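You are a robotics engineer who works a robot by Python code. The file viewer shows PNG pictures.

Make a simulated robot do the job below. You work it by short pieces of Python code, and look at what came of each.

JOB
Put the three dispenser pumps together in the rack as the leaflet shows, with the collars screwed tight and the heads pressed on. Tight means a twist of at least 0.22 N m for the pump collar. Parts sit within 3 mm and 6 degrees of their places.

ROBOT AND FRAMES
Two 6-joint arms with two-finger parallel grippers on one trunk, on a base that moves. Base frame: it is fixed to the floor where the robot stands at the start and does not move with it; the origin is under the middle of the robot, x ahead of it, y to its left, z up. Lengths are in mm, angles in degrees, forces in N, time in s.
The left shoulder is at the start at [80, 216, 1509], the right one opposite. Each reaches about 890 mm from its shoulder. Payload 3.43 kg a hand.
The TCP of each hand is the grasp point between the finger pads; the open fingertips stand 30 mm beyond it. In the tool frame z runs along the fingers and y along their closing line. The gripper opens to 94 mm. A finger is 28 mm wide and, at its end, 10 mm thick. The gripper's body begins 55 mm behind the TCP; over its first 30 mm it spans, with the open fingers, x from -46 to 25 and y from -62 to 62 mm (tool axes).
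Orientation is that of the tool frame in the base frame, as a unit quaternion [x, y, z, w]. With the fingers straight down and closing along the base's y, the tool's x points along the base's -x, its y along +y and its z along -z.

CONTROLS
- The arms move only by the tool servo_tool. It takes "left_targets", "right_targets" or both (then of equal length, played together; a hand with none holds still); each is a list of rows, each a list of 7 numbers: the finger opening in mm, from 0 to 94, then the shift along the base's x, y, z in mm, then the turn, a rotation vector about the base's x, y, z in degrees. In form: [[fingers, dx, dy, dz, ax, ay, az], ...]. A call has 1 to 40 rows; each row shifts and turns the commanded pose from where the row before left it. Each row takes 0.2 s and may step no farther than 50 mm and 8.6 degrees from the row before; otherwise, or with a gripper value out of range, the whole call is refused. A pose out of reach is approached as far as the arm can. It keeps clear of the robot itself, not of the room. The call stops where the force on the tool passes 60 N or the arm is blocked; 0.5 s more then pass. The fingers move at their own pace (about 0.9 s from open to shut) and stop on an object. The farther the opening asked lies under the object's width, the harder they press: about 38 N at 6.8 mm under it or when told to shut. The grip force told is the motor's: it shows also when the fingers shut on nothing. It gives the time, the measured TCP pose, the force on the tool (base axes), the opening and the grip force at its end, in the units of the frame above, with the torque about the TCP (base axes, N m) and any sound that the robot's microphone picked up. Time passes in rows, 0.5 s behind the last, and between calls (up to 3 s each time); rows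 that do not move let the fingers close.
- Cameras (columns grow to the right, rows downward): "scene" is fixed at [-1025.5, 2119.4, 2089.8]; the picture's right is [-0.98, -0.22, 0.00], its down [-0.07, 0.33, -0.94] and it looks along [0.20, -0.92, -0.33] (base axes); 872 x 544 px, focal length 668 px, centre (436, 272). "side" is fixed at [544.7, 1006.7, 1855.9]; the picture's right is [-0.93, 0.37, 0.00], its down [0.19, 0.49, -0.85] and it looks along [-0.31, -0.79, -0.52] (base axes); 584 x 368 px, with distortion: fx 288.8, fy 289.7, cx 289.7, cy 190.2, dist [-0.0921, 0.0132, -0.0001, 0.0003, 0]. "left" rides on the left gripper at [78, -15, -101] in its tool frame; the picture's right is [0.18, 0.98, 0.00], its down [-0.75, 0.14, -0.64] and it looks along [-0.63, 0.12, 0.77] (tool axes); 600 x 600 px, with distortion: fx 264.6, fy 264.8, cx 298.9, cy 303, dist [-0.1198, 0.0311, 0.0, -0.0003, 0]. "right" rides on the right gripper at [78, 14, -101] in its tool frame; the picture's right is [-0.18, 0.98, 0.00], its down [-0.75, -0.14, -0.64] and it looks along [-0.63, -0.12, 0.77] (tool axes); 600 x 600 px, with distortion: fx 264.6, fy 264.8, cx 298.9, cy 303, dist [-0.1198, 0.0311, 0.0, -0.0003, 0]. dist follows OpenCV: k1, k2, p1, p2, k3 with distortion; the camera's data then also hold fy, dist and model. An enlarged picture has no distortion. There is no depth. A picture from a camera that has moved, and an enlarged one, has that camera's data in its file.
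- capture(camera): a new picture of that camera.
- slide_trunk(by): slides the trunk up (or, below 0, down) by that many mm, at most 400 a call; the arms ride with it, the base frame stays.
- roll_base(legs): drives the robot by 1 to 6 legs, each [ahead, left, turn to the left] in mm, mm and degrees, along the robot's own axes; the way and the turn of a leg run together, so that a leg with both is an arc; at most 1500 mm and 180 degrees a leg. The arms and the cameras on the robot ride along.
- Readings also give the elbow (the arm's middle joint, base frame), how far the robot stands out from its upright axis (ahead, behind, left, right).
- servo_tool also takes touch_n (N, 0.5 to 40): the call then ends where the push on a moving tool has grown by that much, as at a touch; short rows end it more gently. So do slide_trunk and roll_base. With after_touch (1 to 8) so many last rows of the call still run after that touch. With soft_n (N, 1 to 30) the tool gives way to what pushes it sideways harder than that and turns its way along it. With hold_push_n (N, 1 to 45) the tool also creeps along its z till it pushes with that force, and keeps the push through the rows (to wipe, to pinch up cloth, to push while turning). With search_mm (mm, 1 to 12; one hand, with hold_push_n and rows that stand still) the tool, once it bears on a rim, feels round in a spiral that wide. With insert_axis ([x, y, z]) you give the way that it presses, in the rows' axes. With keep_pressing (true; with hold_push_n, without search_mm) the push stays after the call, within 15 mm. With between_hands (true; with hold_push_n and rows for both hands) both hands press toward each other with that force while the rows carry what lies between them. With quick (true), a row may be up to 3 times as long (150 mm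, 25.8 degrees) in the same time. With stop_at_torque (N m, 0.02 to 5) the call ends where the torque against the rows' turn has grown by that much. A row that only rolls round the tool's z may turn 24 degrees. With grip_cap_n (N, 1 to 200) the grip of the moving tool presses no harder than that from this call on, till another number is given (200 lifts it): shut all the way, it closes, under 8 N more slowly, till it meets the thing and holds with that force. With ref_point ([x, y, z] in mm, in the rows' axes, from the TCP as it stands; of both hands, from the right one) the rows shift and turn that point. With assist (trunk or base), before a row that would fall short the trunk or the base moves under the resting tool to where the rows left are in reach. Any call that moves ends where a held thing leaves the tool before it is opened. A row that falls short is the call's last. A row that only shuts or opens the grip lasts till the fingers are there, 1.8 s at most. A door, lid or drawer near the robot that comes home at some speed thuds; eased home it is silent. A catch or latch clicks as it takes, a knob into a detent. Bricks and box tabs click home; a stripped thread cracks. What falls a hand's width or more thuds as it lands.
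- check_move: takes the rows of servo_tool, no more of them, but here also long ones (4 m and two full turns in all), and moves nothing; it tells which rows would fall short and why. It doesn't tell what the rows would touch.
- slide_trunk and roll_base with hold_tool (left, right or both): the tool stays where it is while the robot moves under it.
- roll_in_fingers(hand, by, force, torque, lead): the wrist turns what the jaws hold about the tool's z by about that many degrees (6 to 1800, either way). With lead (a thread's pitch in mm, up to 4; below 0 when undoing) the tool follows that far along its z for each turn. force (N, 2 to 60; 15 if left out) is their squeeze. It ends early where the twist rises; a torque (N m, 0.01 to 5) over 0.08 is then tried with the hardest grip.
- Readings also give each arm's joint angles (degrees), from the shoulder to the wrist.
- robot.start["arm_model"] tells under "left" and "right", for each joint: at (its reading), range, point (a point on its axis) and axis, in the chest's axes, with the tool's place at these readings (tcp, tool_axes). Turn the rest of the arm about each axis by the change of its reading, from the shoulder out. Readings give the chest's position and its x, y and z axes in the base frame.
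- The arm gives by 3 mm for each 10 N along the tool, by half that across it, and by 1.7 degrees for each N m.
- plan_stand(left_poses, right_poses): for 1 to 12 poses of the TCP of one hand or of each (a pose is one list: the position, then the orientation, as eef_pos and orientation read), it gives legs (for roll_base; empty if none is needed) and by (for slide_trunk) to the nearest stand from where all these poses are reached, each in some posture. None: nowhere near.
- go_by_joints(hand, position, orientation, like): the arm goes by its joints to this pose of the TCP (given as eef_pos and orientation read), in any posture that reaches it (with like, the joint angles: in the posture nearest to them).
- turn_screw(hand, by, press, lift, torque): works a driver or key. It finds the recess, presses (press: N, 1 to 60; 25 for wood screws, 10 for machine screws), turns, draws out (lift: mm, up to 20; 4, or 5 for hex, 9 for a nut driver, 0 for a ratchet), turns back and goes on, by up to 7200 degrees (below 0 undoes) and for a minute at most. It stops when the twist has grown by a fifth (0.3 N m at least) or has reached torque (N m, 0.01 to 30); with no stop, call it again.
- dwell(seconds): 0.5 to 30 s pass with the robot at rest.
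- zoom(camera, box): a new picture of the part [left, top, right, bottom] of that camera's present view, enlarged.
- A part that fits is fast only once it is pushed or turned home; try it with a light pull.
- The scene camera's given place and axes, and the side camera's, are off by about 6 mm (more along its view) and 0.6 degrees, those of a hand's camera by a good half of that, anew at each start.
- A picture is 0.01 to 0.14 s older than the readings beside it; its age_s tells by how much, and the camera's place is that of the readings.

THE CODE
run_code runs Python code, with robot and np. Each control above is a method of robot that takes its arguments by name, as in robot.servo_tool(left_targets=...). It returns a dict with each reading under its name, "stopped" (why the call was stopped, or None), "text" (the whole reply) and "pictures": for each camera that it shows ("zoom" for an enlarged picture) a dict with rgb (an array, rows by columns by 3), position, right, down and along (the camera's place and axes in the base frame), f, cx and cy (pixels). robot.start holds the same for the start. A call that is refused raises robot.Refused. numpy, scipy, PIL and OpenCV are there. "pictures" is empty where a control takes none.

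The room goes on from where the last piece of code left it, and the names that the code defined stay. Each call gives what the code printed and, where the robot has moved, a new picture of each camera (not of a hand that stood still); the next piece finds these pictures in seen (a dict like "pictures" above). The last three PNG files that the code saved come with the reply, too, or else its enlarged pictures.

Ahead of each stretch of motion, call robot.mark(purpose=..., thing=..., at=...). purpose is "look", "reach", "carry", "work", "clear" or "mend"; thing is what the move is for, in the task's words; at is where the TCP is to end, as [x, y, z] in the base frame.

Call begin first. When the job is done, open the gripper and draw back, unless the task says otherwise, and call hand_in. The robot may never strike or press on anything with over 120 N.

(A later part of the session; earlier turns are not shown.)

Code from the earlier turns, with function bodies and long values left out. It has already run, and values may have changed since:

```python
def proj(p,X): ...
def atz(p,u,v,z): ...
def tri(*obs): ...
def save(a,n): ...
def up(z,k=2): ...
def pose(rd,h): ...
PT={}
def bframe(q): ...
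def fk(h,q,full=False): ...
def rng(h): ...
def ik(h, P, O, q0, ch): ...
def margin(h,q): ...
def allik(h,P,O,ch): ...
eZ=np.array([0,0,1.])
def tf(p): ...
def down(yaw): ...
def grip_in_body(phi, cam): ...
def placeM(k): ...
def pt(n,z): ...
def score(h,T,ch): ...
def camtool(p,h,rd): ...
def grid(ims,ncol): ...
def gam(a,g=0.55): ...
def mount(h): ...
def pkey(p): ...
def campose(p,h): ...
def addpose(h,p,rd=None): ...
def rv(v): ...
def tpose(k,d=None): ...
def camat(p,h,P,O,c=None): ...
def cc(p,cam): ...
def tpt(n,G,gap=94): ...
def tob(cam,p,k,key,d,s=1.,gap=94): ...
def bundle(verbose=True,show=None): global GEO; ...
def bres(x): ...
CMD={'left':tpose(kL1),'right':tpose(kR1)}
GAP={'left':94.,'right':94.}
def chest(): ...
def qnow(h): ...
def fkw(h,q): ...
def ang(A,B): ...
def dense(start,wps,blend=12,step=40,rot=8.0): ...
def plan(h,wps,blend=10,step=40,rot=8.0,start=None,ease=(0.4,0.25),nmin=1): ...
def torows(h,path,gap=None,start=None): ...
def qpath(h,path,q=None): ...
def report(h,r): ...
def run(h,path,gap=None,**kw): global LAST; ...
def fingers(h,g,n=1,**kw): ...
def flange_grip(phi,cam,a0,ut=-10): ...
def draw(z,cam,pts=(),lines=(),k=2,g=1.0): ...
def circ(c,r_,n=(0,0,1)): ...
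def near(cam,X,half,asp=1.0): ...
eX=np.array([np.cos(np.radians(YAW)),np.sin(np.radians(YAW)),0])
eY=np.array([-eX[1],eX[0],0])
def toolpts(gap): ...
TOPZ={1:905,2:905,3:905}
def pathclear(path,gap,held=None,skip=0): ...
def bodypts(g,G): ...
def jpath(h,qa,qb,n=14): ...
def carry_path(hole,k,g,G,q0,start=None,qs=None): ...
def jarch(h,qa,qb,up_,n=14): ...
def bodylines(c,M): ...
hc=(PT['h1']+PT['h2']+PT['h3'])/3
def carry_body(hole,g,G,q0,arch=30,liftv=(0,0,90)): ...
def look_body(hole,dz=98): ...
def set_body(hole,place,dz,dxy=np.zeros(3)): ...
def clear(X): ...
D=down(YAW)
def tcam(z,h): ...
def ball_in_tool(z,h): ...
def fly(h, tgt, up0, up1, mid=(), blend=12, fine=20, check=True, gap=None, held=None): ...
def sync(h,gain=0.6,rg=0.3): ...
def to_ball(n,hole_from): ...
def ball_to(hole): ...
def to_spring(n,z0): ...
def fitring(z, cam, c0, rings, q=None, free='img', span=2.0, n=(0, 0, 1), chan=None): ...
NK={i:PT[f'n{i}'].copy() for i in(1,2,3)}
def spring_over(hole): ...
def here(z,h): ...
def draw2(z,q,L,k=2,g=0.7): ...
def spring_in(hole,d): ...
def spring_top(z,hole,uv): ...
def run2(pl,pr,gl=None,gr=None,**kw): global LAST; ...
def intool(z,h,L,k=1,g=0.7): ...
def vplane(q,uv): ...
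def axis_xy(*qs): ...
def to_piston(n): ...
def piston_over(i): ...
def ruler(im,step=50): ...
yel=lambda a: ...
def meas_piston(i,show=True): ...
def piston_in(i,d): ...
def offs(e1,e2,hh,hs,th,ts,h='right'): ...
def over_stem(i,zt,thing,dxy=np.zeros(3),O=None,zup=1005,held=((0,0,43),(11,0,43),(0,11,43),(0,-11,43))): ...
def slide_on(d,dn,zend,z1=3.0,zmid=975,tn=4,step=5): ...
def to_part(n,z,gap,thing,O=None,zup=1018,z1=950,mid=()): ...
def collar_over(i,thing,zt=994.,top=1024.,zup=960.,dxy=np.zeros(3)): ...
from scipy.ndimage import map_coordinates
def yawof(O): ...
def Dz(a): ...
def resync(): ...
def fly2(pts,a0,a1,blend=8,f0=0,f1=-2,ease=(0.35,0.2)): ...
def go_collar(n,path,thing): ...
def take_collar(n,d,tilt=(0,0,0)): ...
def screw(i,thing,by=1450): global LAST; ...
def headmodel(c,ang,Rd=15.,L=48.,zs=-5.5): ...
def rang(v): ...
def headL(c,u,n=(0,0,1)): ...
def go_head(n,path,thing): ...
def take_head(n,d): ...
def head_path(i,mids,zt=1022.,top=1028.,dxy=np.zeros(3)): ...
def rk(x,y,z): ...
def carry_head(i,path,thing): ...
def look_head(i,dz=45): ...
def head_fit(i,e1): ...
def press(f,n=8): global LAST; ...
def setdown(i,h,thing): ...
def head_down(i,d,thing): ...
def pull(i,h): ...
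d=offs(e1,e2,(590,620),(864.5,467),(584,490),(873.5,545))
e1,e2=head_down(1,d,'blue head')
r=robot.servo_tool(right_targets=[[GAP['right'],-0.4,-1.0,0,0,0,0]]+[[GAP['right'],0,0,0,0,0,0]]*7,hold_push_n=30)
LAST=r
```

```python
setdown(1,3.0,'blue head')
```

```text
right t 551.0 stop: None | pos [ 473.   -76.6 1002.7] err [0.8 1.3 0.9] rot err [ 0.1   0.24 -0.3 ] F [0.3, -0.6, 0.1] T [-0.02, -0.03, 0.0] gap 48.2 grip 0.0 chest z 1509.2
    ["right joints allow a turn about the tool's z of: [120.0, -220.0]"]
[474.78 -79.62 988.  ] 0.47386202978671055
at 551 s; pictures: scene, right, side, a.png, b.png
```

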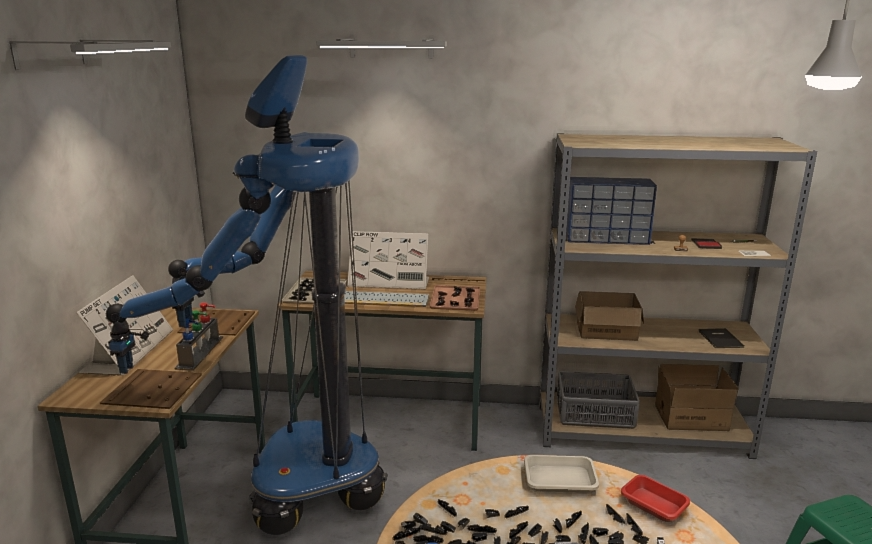

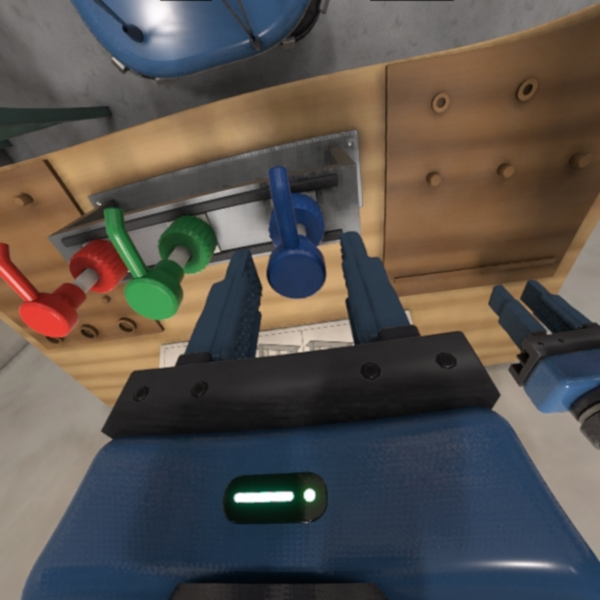

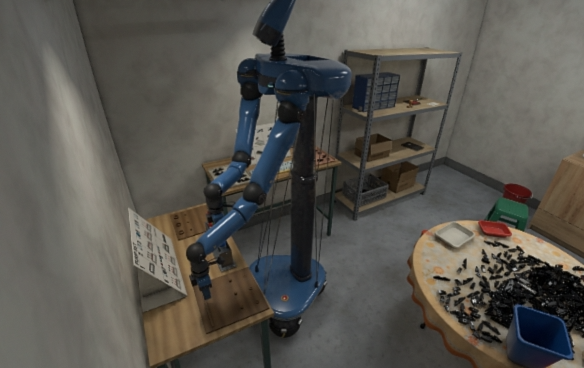

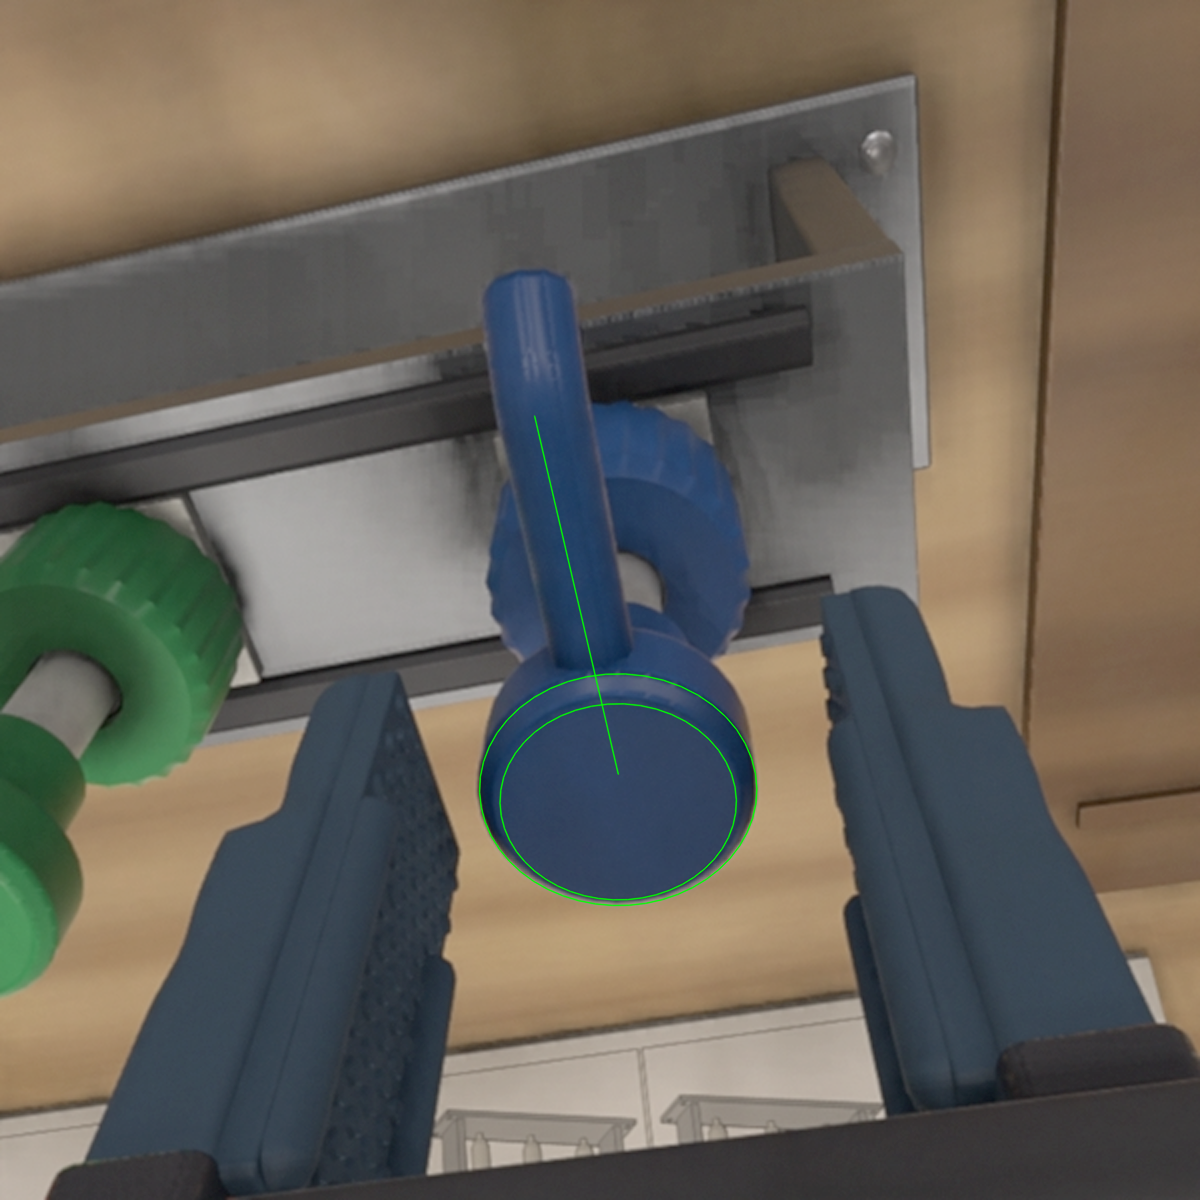

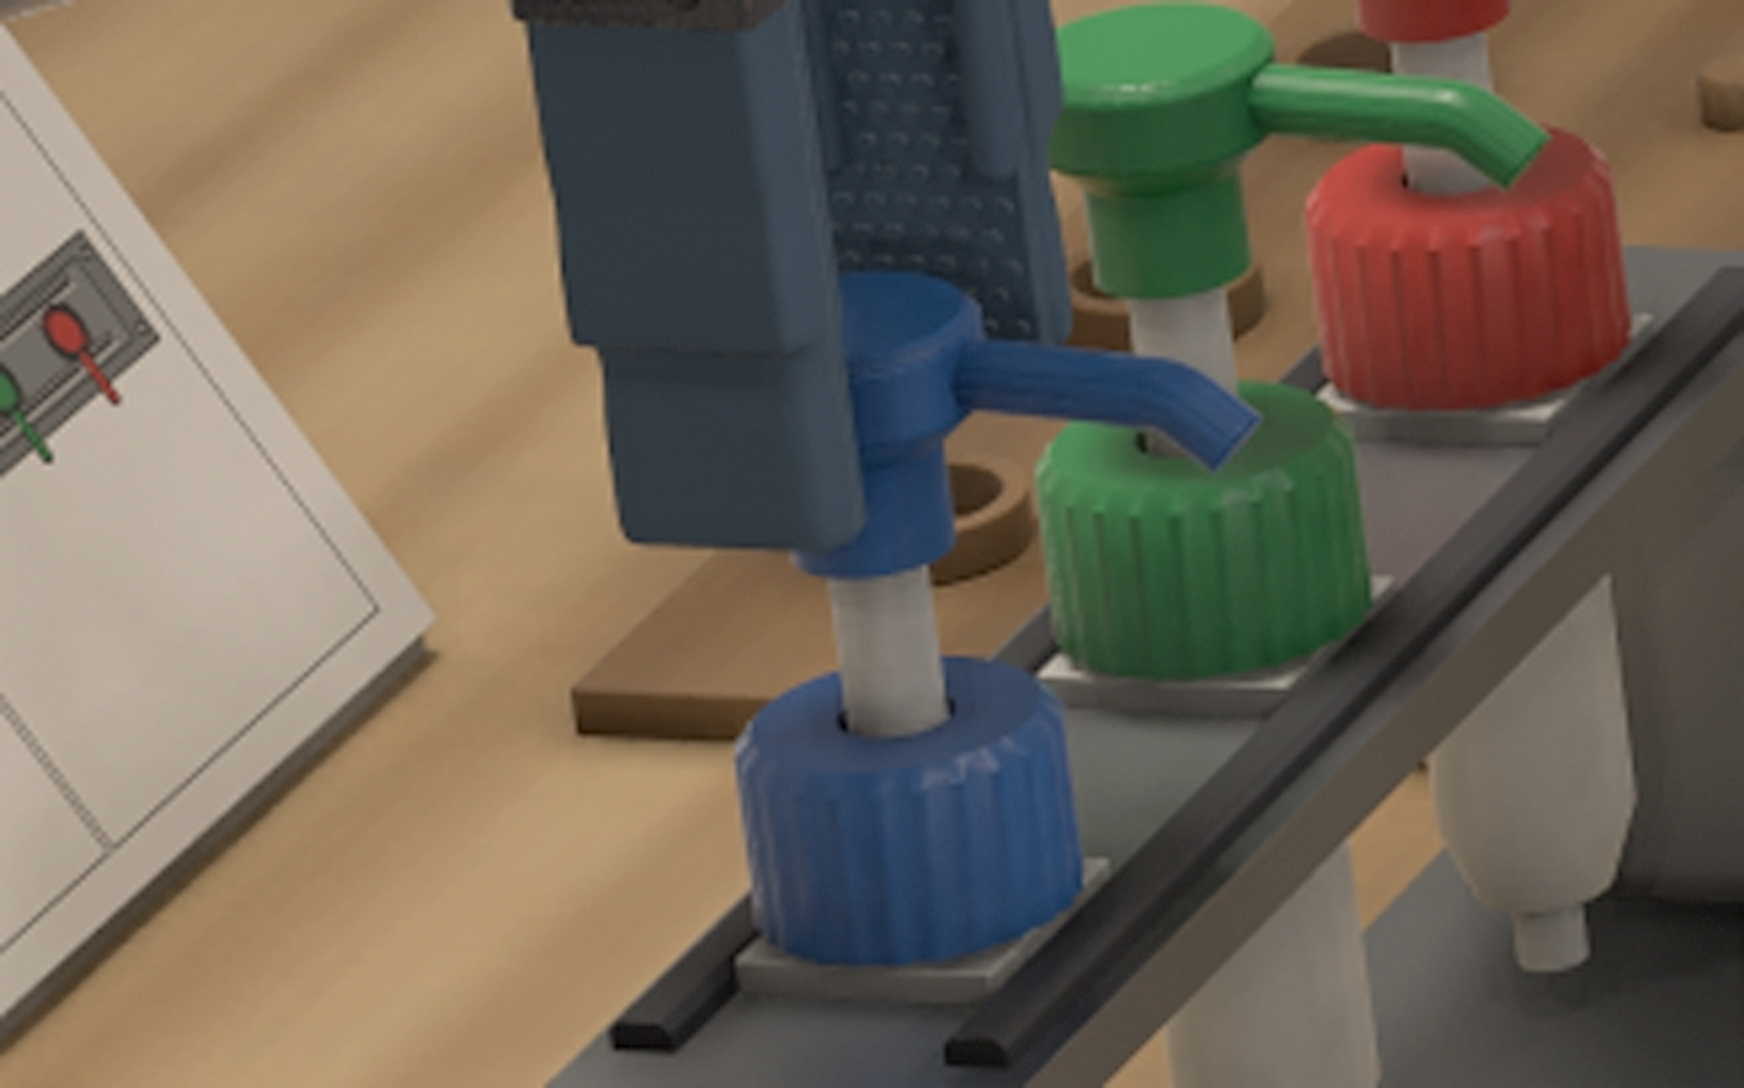

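```python
TOPZ[1]=990
P0=CMD['right'][0]
path=fly2([np.r_[P0[:2],1035],rk(65,70,1085)],0,0,blend=8,f1=-1)
print(pathclear(path,60,skip=2))
robot.mark(purpose='clear',thing='dispenser pumps',at=list(map(float,path[-1][0])))
r=run('right',path,[48,48]+[70]*(len(path)-2))
f1=near('scene',hc+[0,0,10],70); save(gam(up(f1),0.7),'a.png')
f2=near('scene',hc+[0,0,55],16); save(gam(up(f2),0.7),'b.png')
f3=near('right',hc+[0,0,60]-10*eX,200); save(gam(up(f3),0.7),'c.png')
```

```text
6 rows; margin 8.5 every row is in reach
{'table': (221, 2), 'rack': (123, 2), 'top1': (39, 2), 'top2': (44, 2), 'top3': (113, 2), 'leaf': (255, 5)}
right t 552.5 stop: None | pos [ 539.7  -84.7 1085.4] err [1.51 1.38 0.4 ] rot err [ 0.21  0.36 -0.3 ] F [0.0, 0.6, -0.5] T [-0.05, 0.05, 0.01] gap 70.5 grip 0.0 chest z 1509.2
    ["right joints allow a turn about the tool's z of: [130.0, -210.0]"]
at 553 s; pictures: scene, right, side, a.png, b.png, c.png
```

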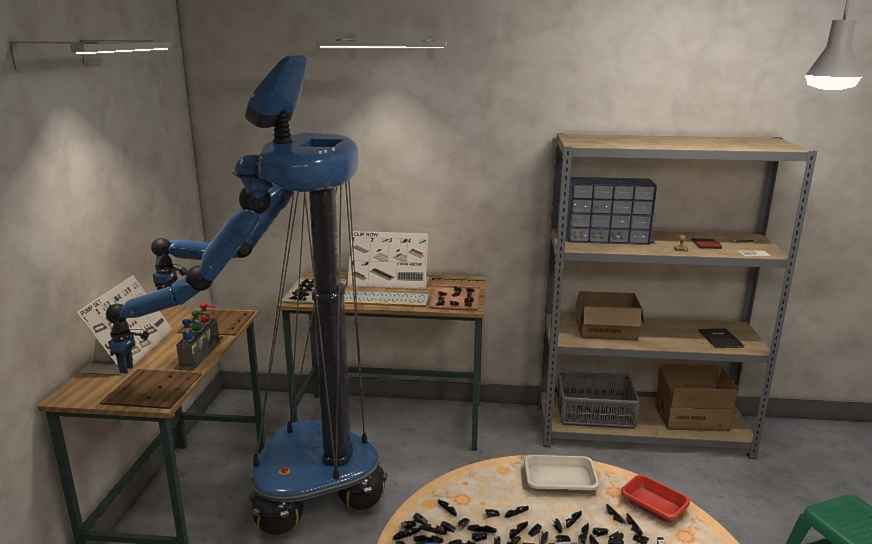

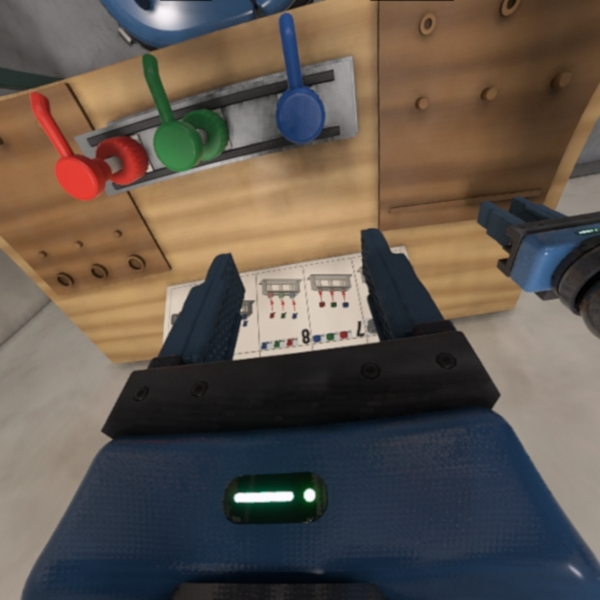

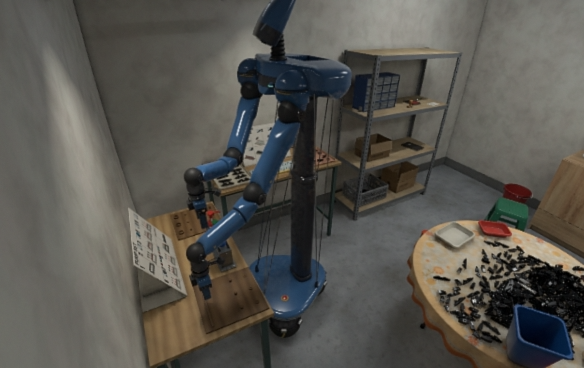

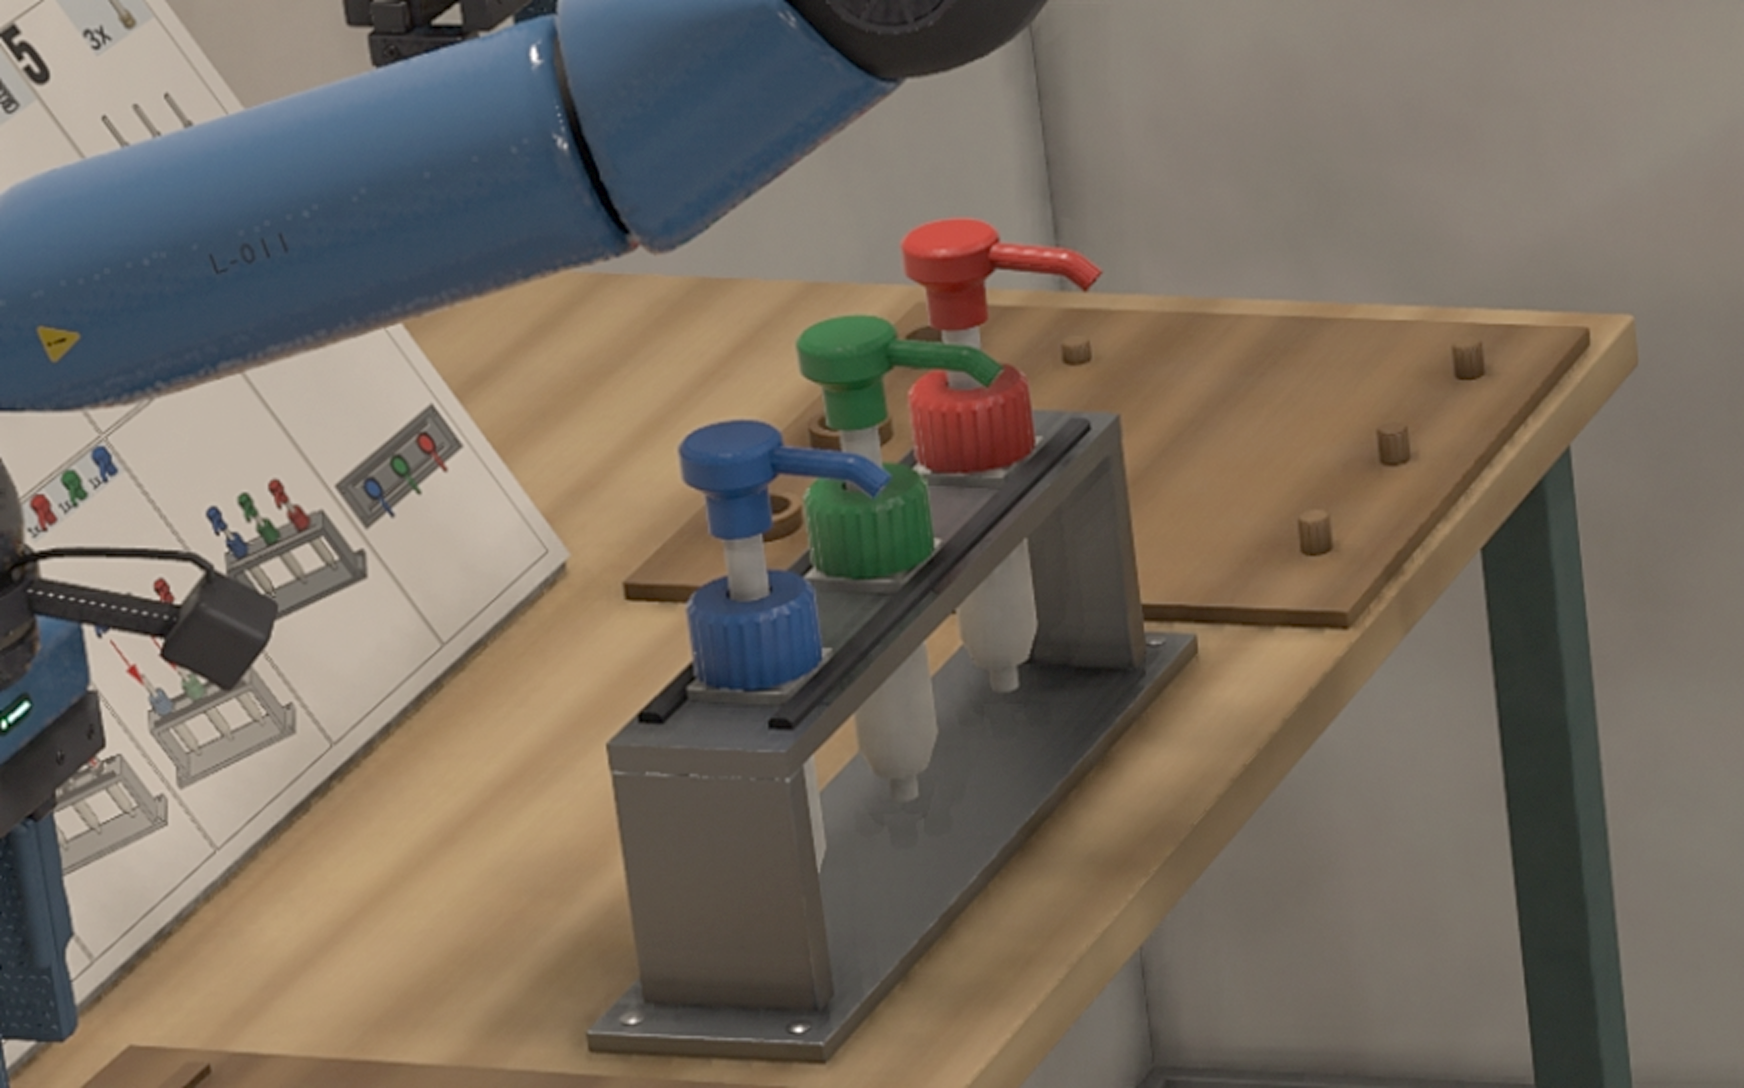

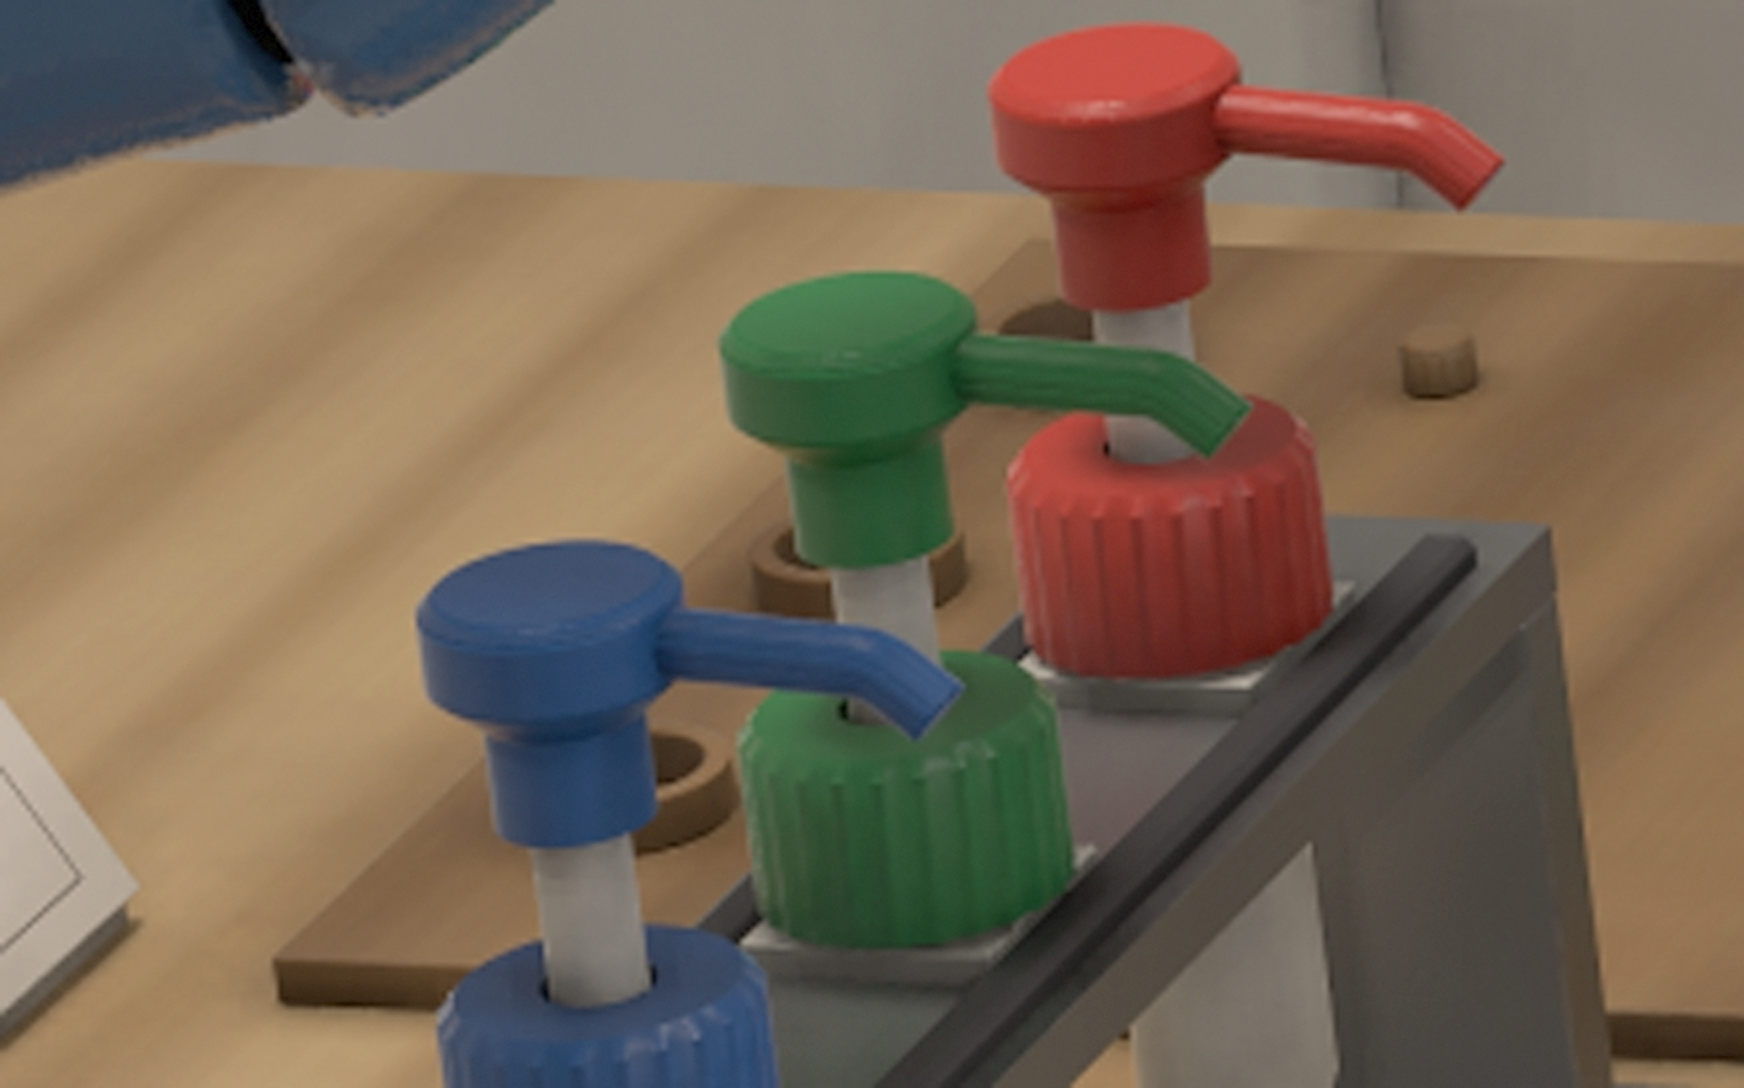

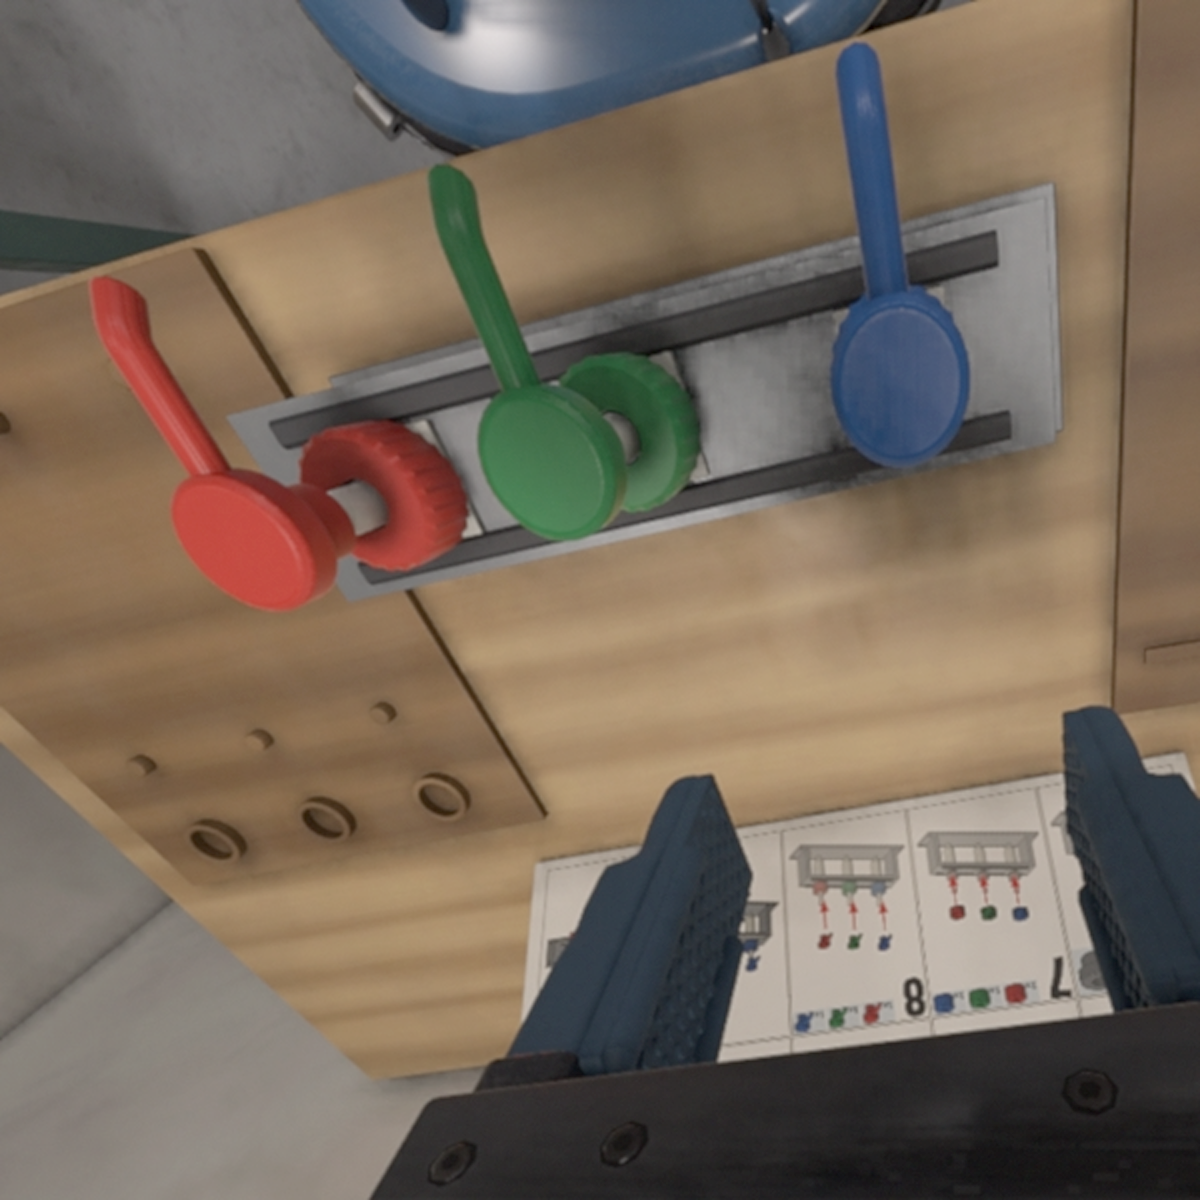

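```python
qh=cc(f3,'right'); qs=cc(f2,'scene')
obs={1:((900,382),(549,590),(885,280),(867,130)),2:((542,467),(847,317),(517,375),(462,245)),3:((238,541),(1114,68),(203,462),(127,345))}
for i,(uh,us,s0,s1) in obs.items():
    X,res=tri((qh,uh[0]/2,uh[1]/2),(qs,us[0]/2,us[1]/2))
    a=atz(qh,s0[0]/2,s0[1]/2,X[2]-7); b=atz(qh,s1[0]/2,s1[1]/2,X[2]-7)
    print(i,'head top in rack axes',round((X-hc)@eX,1),round((X-hc)@eY,1),round(X[2],1),'res',np.round(res,2),'spout off front',round((rang(b-a)%360)-180,1))
print('rail angle',rang(atz(qh,997/2,232/2,905)-atz(qh,270/2,425/2,905)))
ims=[]
for i in (1,2,3):
    zz=near('right',NK[i]+[0,0,-10],45); q=cc(zz,'right'); c=np.r_[(hc+(2-i)*85*eY)[:2],906.3]
    sq=np.array([c+sx*16.7*eX+sy*16.7*eY for sx,sy in ((1,1),(1,-1),(-1,-1),(-1,1),(1,1))])
    ims.append(draw2(zz,q,[sq],k=1))
save(np.hstack(ims),'a.png')
```

```text
1 head top in rack axes 0.7 85.3 988.0 res [0.18 0.18] spout off front -2.4
2 head top in rack axes 0.5 -1.9 987.9 res [0.1 0.1] spout off front -0.4
3 head top in rack axes 0.6 -85.2 988.3 res [0.11 0.11] spout off front -3.4
rail angle 90.12144013914423
at 553 s; pictures: a.png
```

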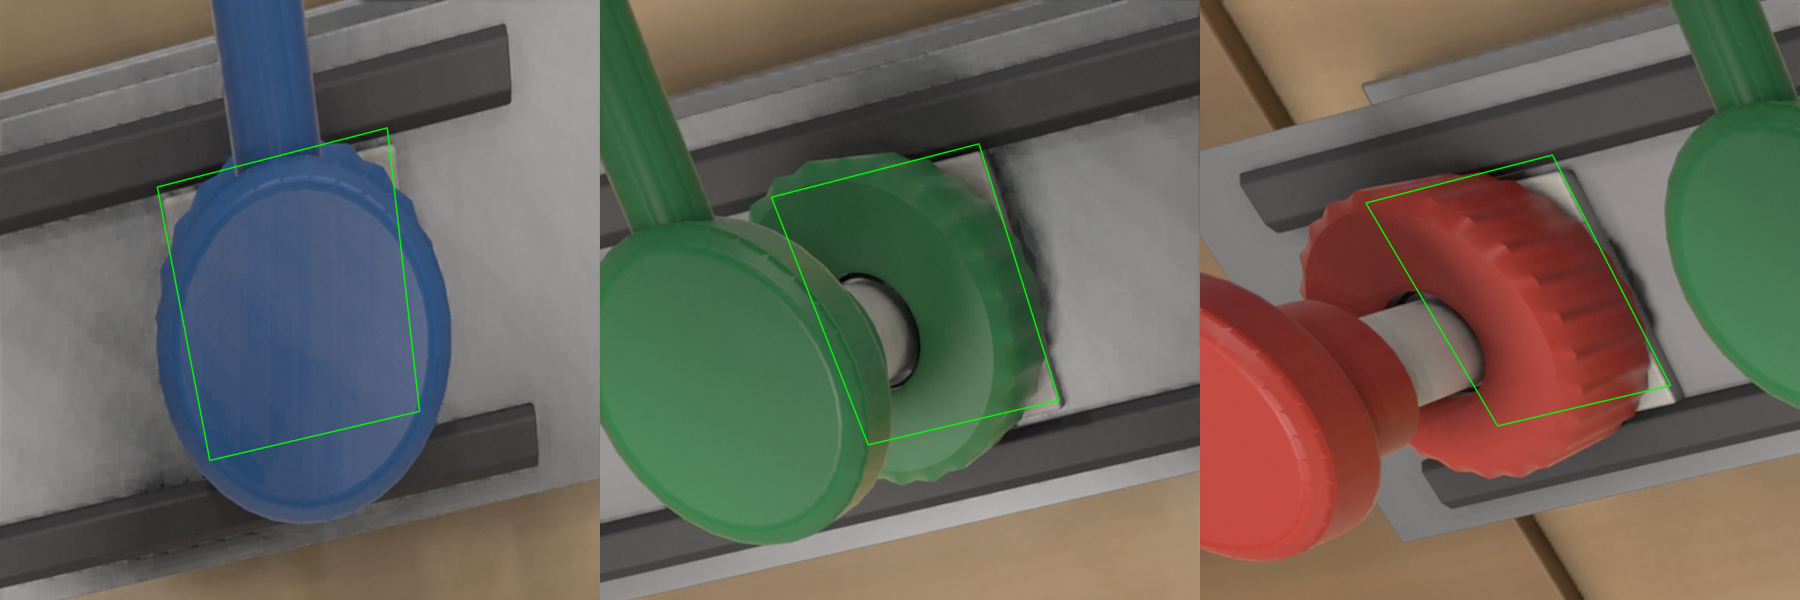

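```python
ims=[]
for i in (1,2,3):
    c0=np.r_[(hc+(2-i)*85*eY)[:2],988.]
    zz=near('right',c0-18*eX-[0,0,4],85); q=cc(zz,'right')
    c,_,s=fitring(zz,'right',c0,[(13.6,0,0),(16,-2,0)],q=q,span=3)
    a=zz['rgb'].astype(float); ch={1:a[...,2]-a[...,0],2:a[...,1]-a[...,0],3:a[...,0]-a[...,1]}[i]/(a.sum(2)+30)
    ss=np.arange(22,37.1,1.0); ys=np.arange(-12,12,0.05); mid=[]
    for s_ in ss:
        X=c-7*eZ-s_*eX+np.outer(ys,eY); uv=proj(q,X)-0.5; p=map_coordinates(ch,[uv[:,1],uv[:,0]],order=1,mode='nearest')
        th=(np.percentile(p,85)+np.percentile(p,15))/2; k=np.where(p>th)[0]; mid.append((ys[k[0]]+ys[k[-1]])/2)
    mid=np.array(mid); sl=np.polyfit(ss,mid,1)
    print(i,'disc',round((c-c0)@eX,1),round((c-c0)@eY,1),'slope deg',round(np.degrees(sl[0]),1),'from centre deg',round(np.degrees(np.mean(mid/ss)),1),np.round(mid,2))
    ims.append(draw2(zz,q,headL(c,-eX),k=1))
save(np.hstack(ims),'a.png')
# rack's own corners in the same hand pose
zz=near('right',hc+[0,0,0],200); q=cc(zz,'right')
save(draw2(zz,q,[np.array([PT[k] for k in ('RKfl','RKfr','RKbr','RKbl','RKfl')])]),'b.png')
```

```text
1 disc 1.6 0.3 slope deg 1.1 from centre deg 1.4 [0.53 0.55 0.65 0.63 0.63 0.63 0.65 0.68 0.7  0.73 0.75 0.75 0.8  0.8  0.83 0.83]
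2 disc 1.2 -1.5 slope deg 1.3 from centre deg 0.5 [0.13 0.1  0.2  0.2  0.25 0.2  0.23 0.28 0.3  0.33 0.35 0.38 0.4  0.4  0.45 0.48]
3 disc 2.0 -1.7 slope deg 3.6 from centre deg 3.0 [1.08 1.15 1.18 1.28 1.35 1.38 1.48 1.53 1.58 1.65 1.7  1.75 1.83 1.9  1.95 2.03]
at 553 s; pictures: a.png, b.png
```

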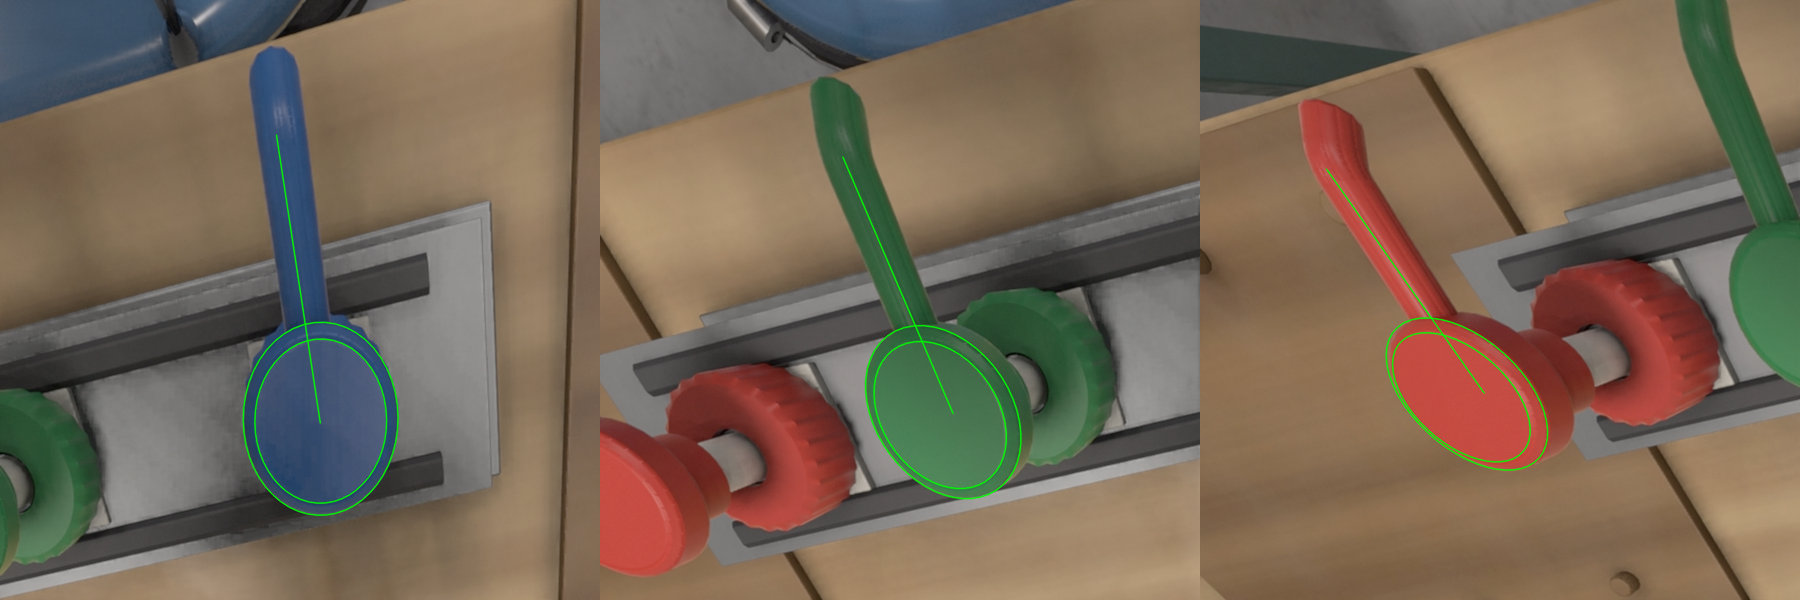

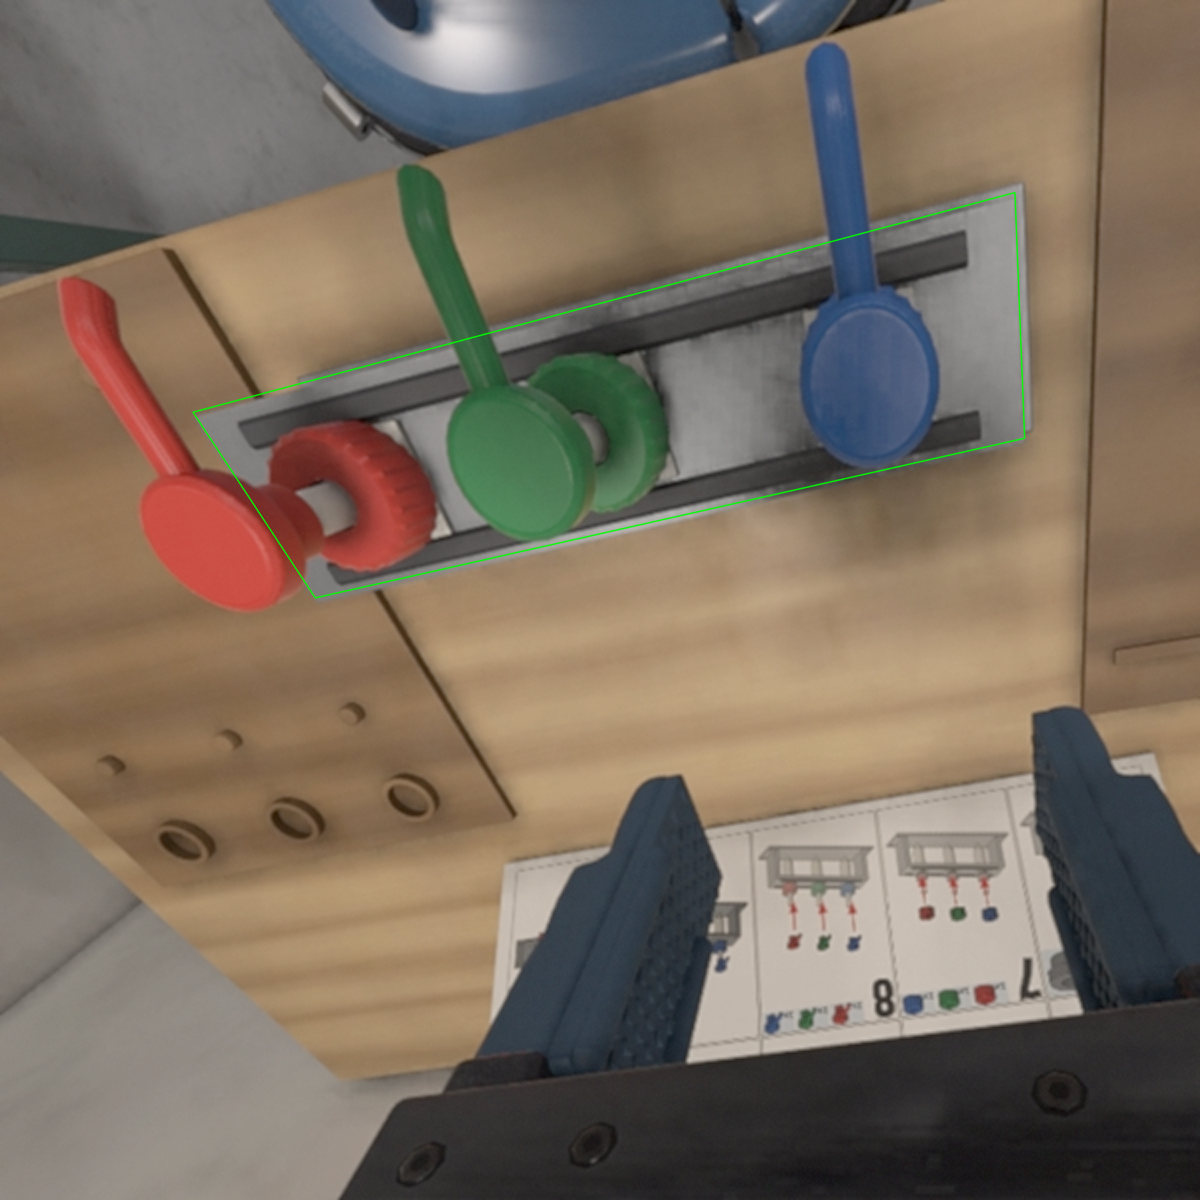

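```python
def spout_plane(cam,i,half):
    c0=np.r_[(hc+(2-i)*85*eY)[:2],988.]
    ns=[]
    for rep in range(3):
        zz=near(cam,c0-22*eX-[0,0,6],half); q=cc(zz,cam)
        a=zz['rgb'].astype(float); ch={1:a[...,2]-a[...,0],2:a[...,1]-np.maximum(a[...,0],a[...,2]),3:a[...,0]-a[...,1]}[i]/(a.sum(2)+30)
        v=c0-30*eX-7*eZ-q['position']; w=np.cross(v,eX); w/=np.linalg.norm(w)
        ss=np.arange(22,36.1,1.0); ys=np.arange(-7.5,7.5,0.05); pts=[]; wd=[]
        for s_ in ss:
            X=c0-7*eZ-s_*eX+np.outer(ys,w); uv=proj(q,X)-0.5; p=map_coordinates(ch,[uv[:,1],uv[:,0]],order=1,mode='nearest')
            th=(np.median(p[120:180])+np.percentile(p,12))/2; k=np.where(p>th)[0]; pts.append((ys[k[0]]+ys[k[-1]])/2); wd.append(ys[k[-1]]-ys[k[0]])
        sl=np.polyfit(ss,pts,1); A=c0-7*eZ-22*eX+np.polyval(sl,22)*w; B=c0-7*eZ-36*eX+np.polyval(sl,36)*w
        n=np.cross(A-q['position'],B-q['position']); ns.append(n/np.linalg.norm(n))
    print('  ',cam,'slope',round(np.degrees(sl[0]),2),'w',np.round(w,2),'width',np.round([min(wd),max(wd)],1))
    return np.mean(ns,0)
for i in (1,2,3):
    u=np.cross(spout_plane('right',i,70),spout_plane('scene',i,16)); u/=np.linalg.norm(u); u*=np.sign(-u@eX)
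    print(i,'turn',round(np.degrees(np.arctan2(u@eY,-u@eX)),1),'rise',round(np.degrees(np.arcsin(u[2])),1))
```

```text
right slope -1.11 w [ 0.12 -0.99  0.  ] width [8.4 8.7]
   scene slope -4.98 w [ 0.05 -0.42  0.91] width [ 8.5 11.5]
1 turn 1.1 rise -5.7
   right slope -1.37 w [ 0.11 -0.92  0.38] width [8.3 8.6]
   scene slope 1.58 w [ 0.05 -0.41  0.91] width [ 8.6 11.5]
2 turn 2.6 rise 2.7
   right slope -2.8 w [ 0.09 -0.76  0.64] width [8.4 8.6]
   scene slope -3.16 w [ 0.05 -0.4   0.92] width [8.4 8.7]
3 turn 1.2 rise -2.9
at 553 s; pictures: 813_zoom.png, 815_zoom.png, 817_zoom.png
```

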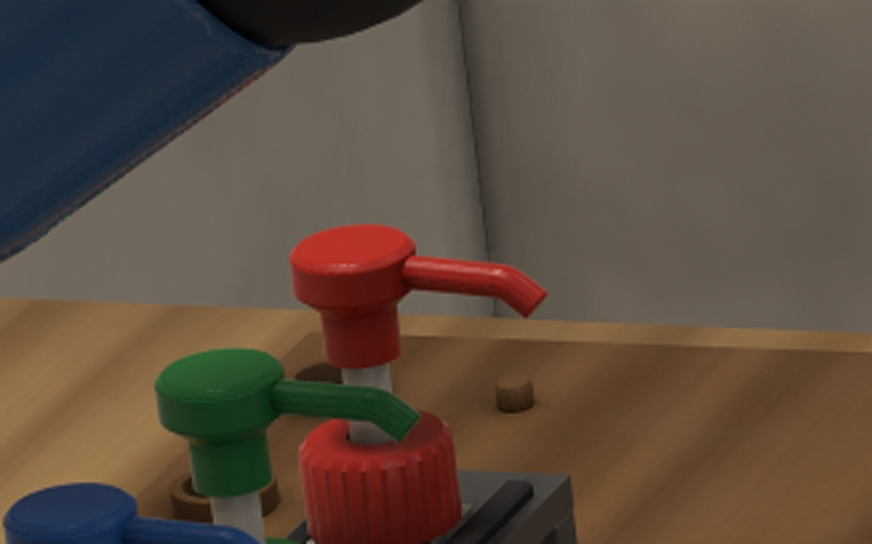

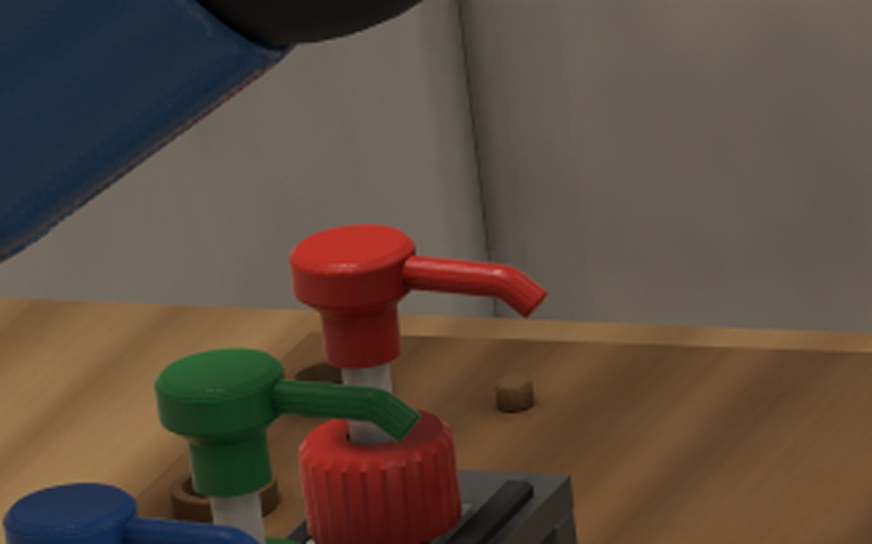

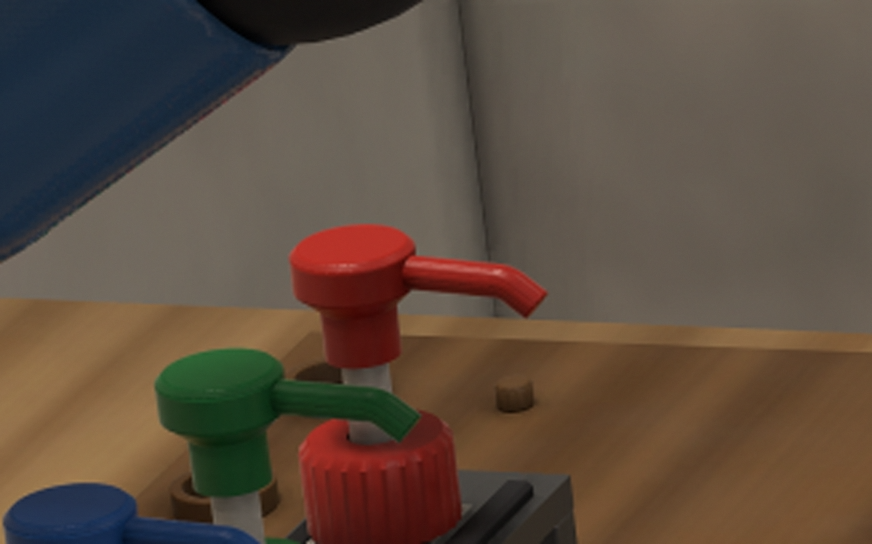

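Request:
hand_in()

```text
Handed in.
```

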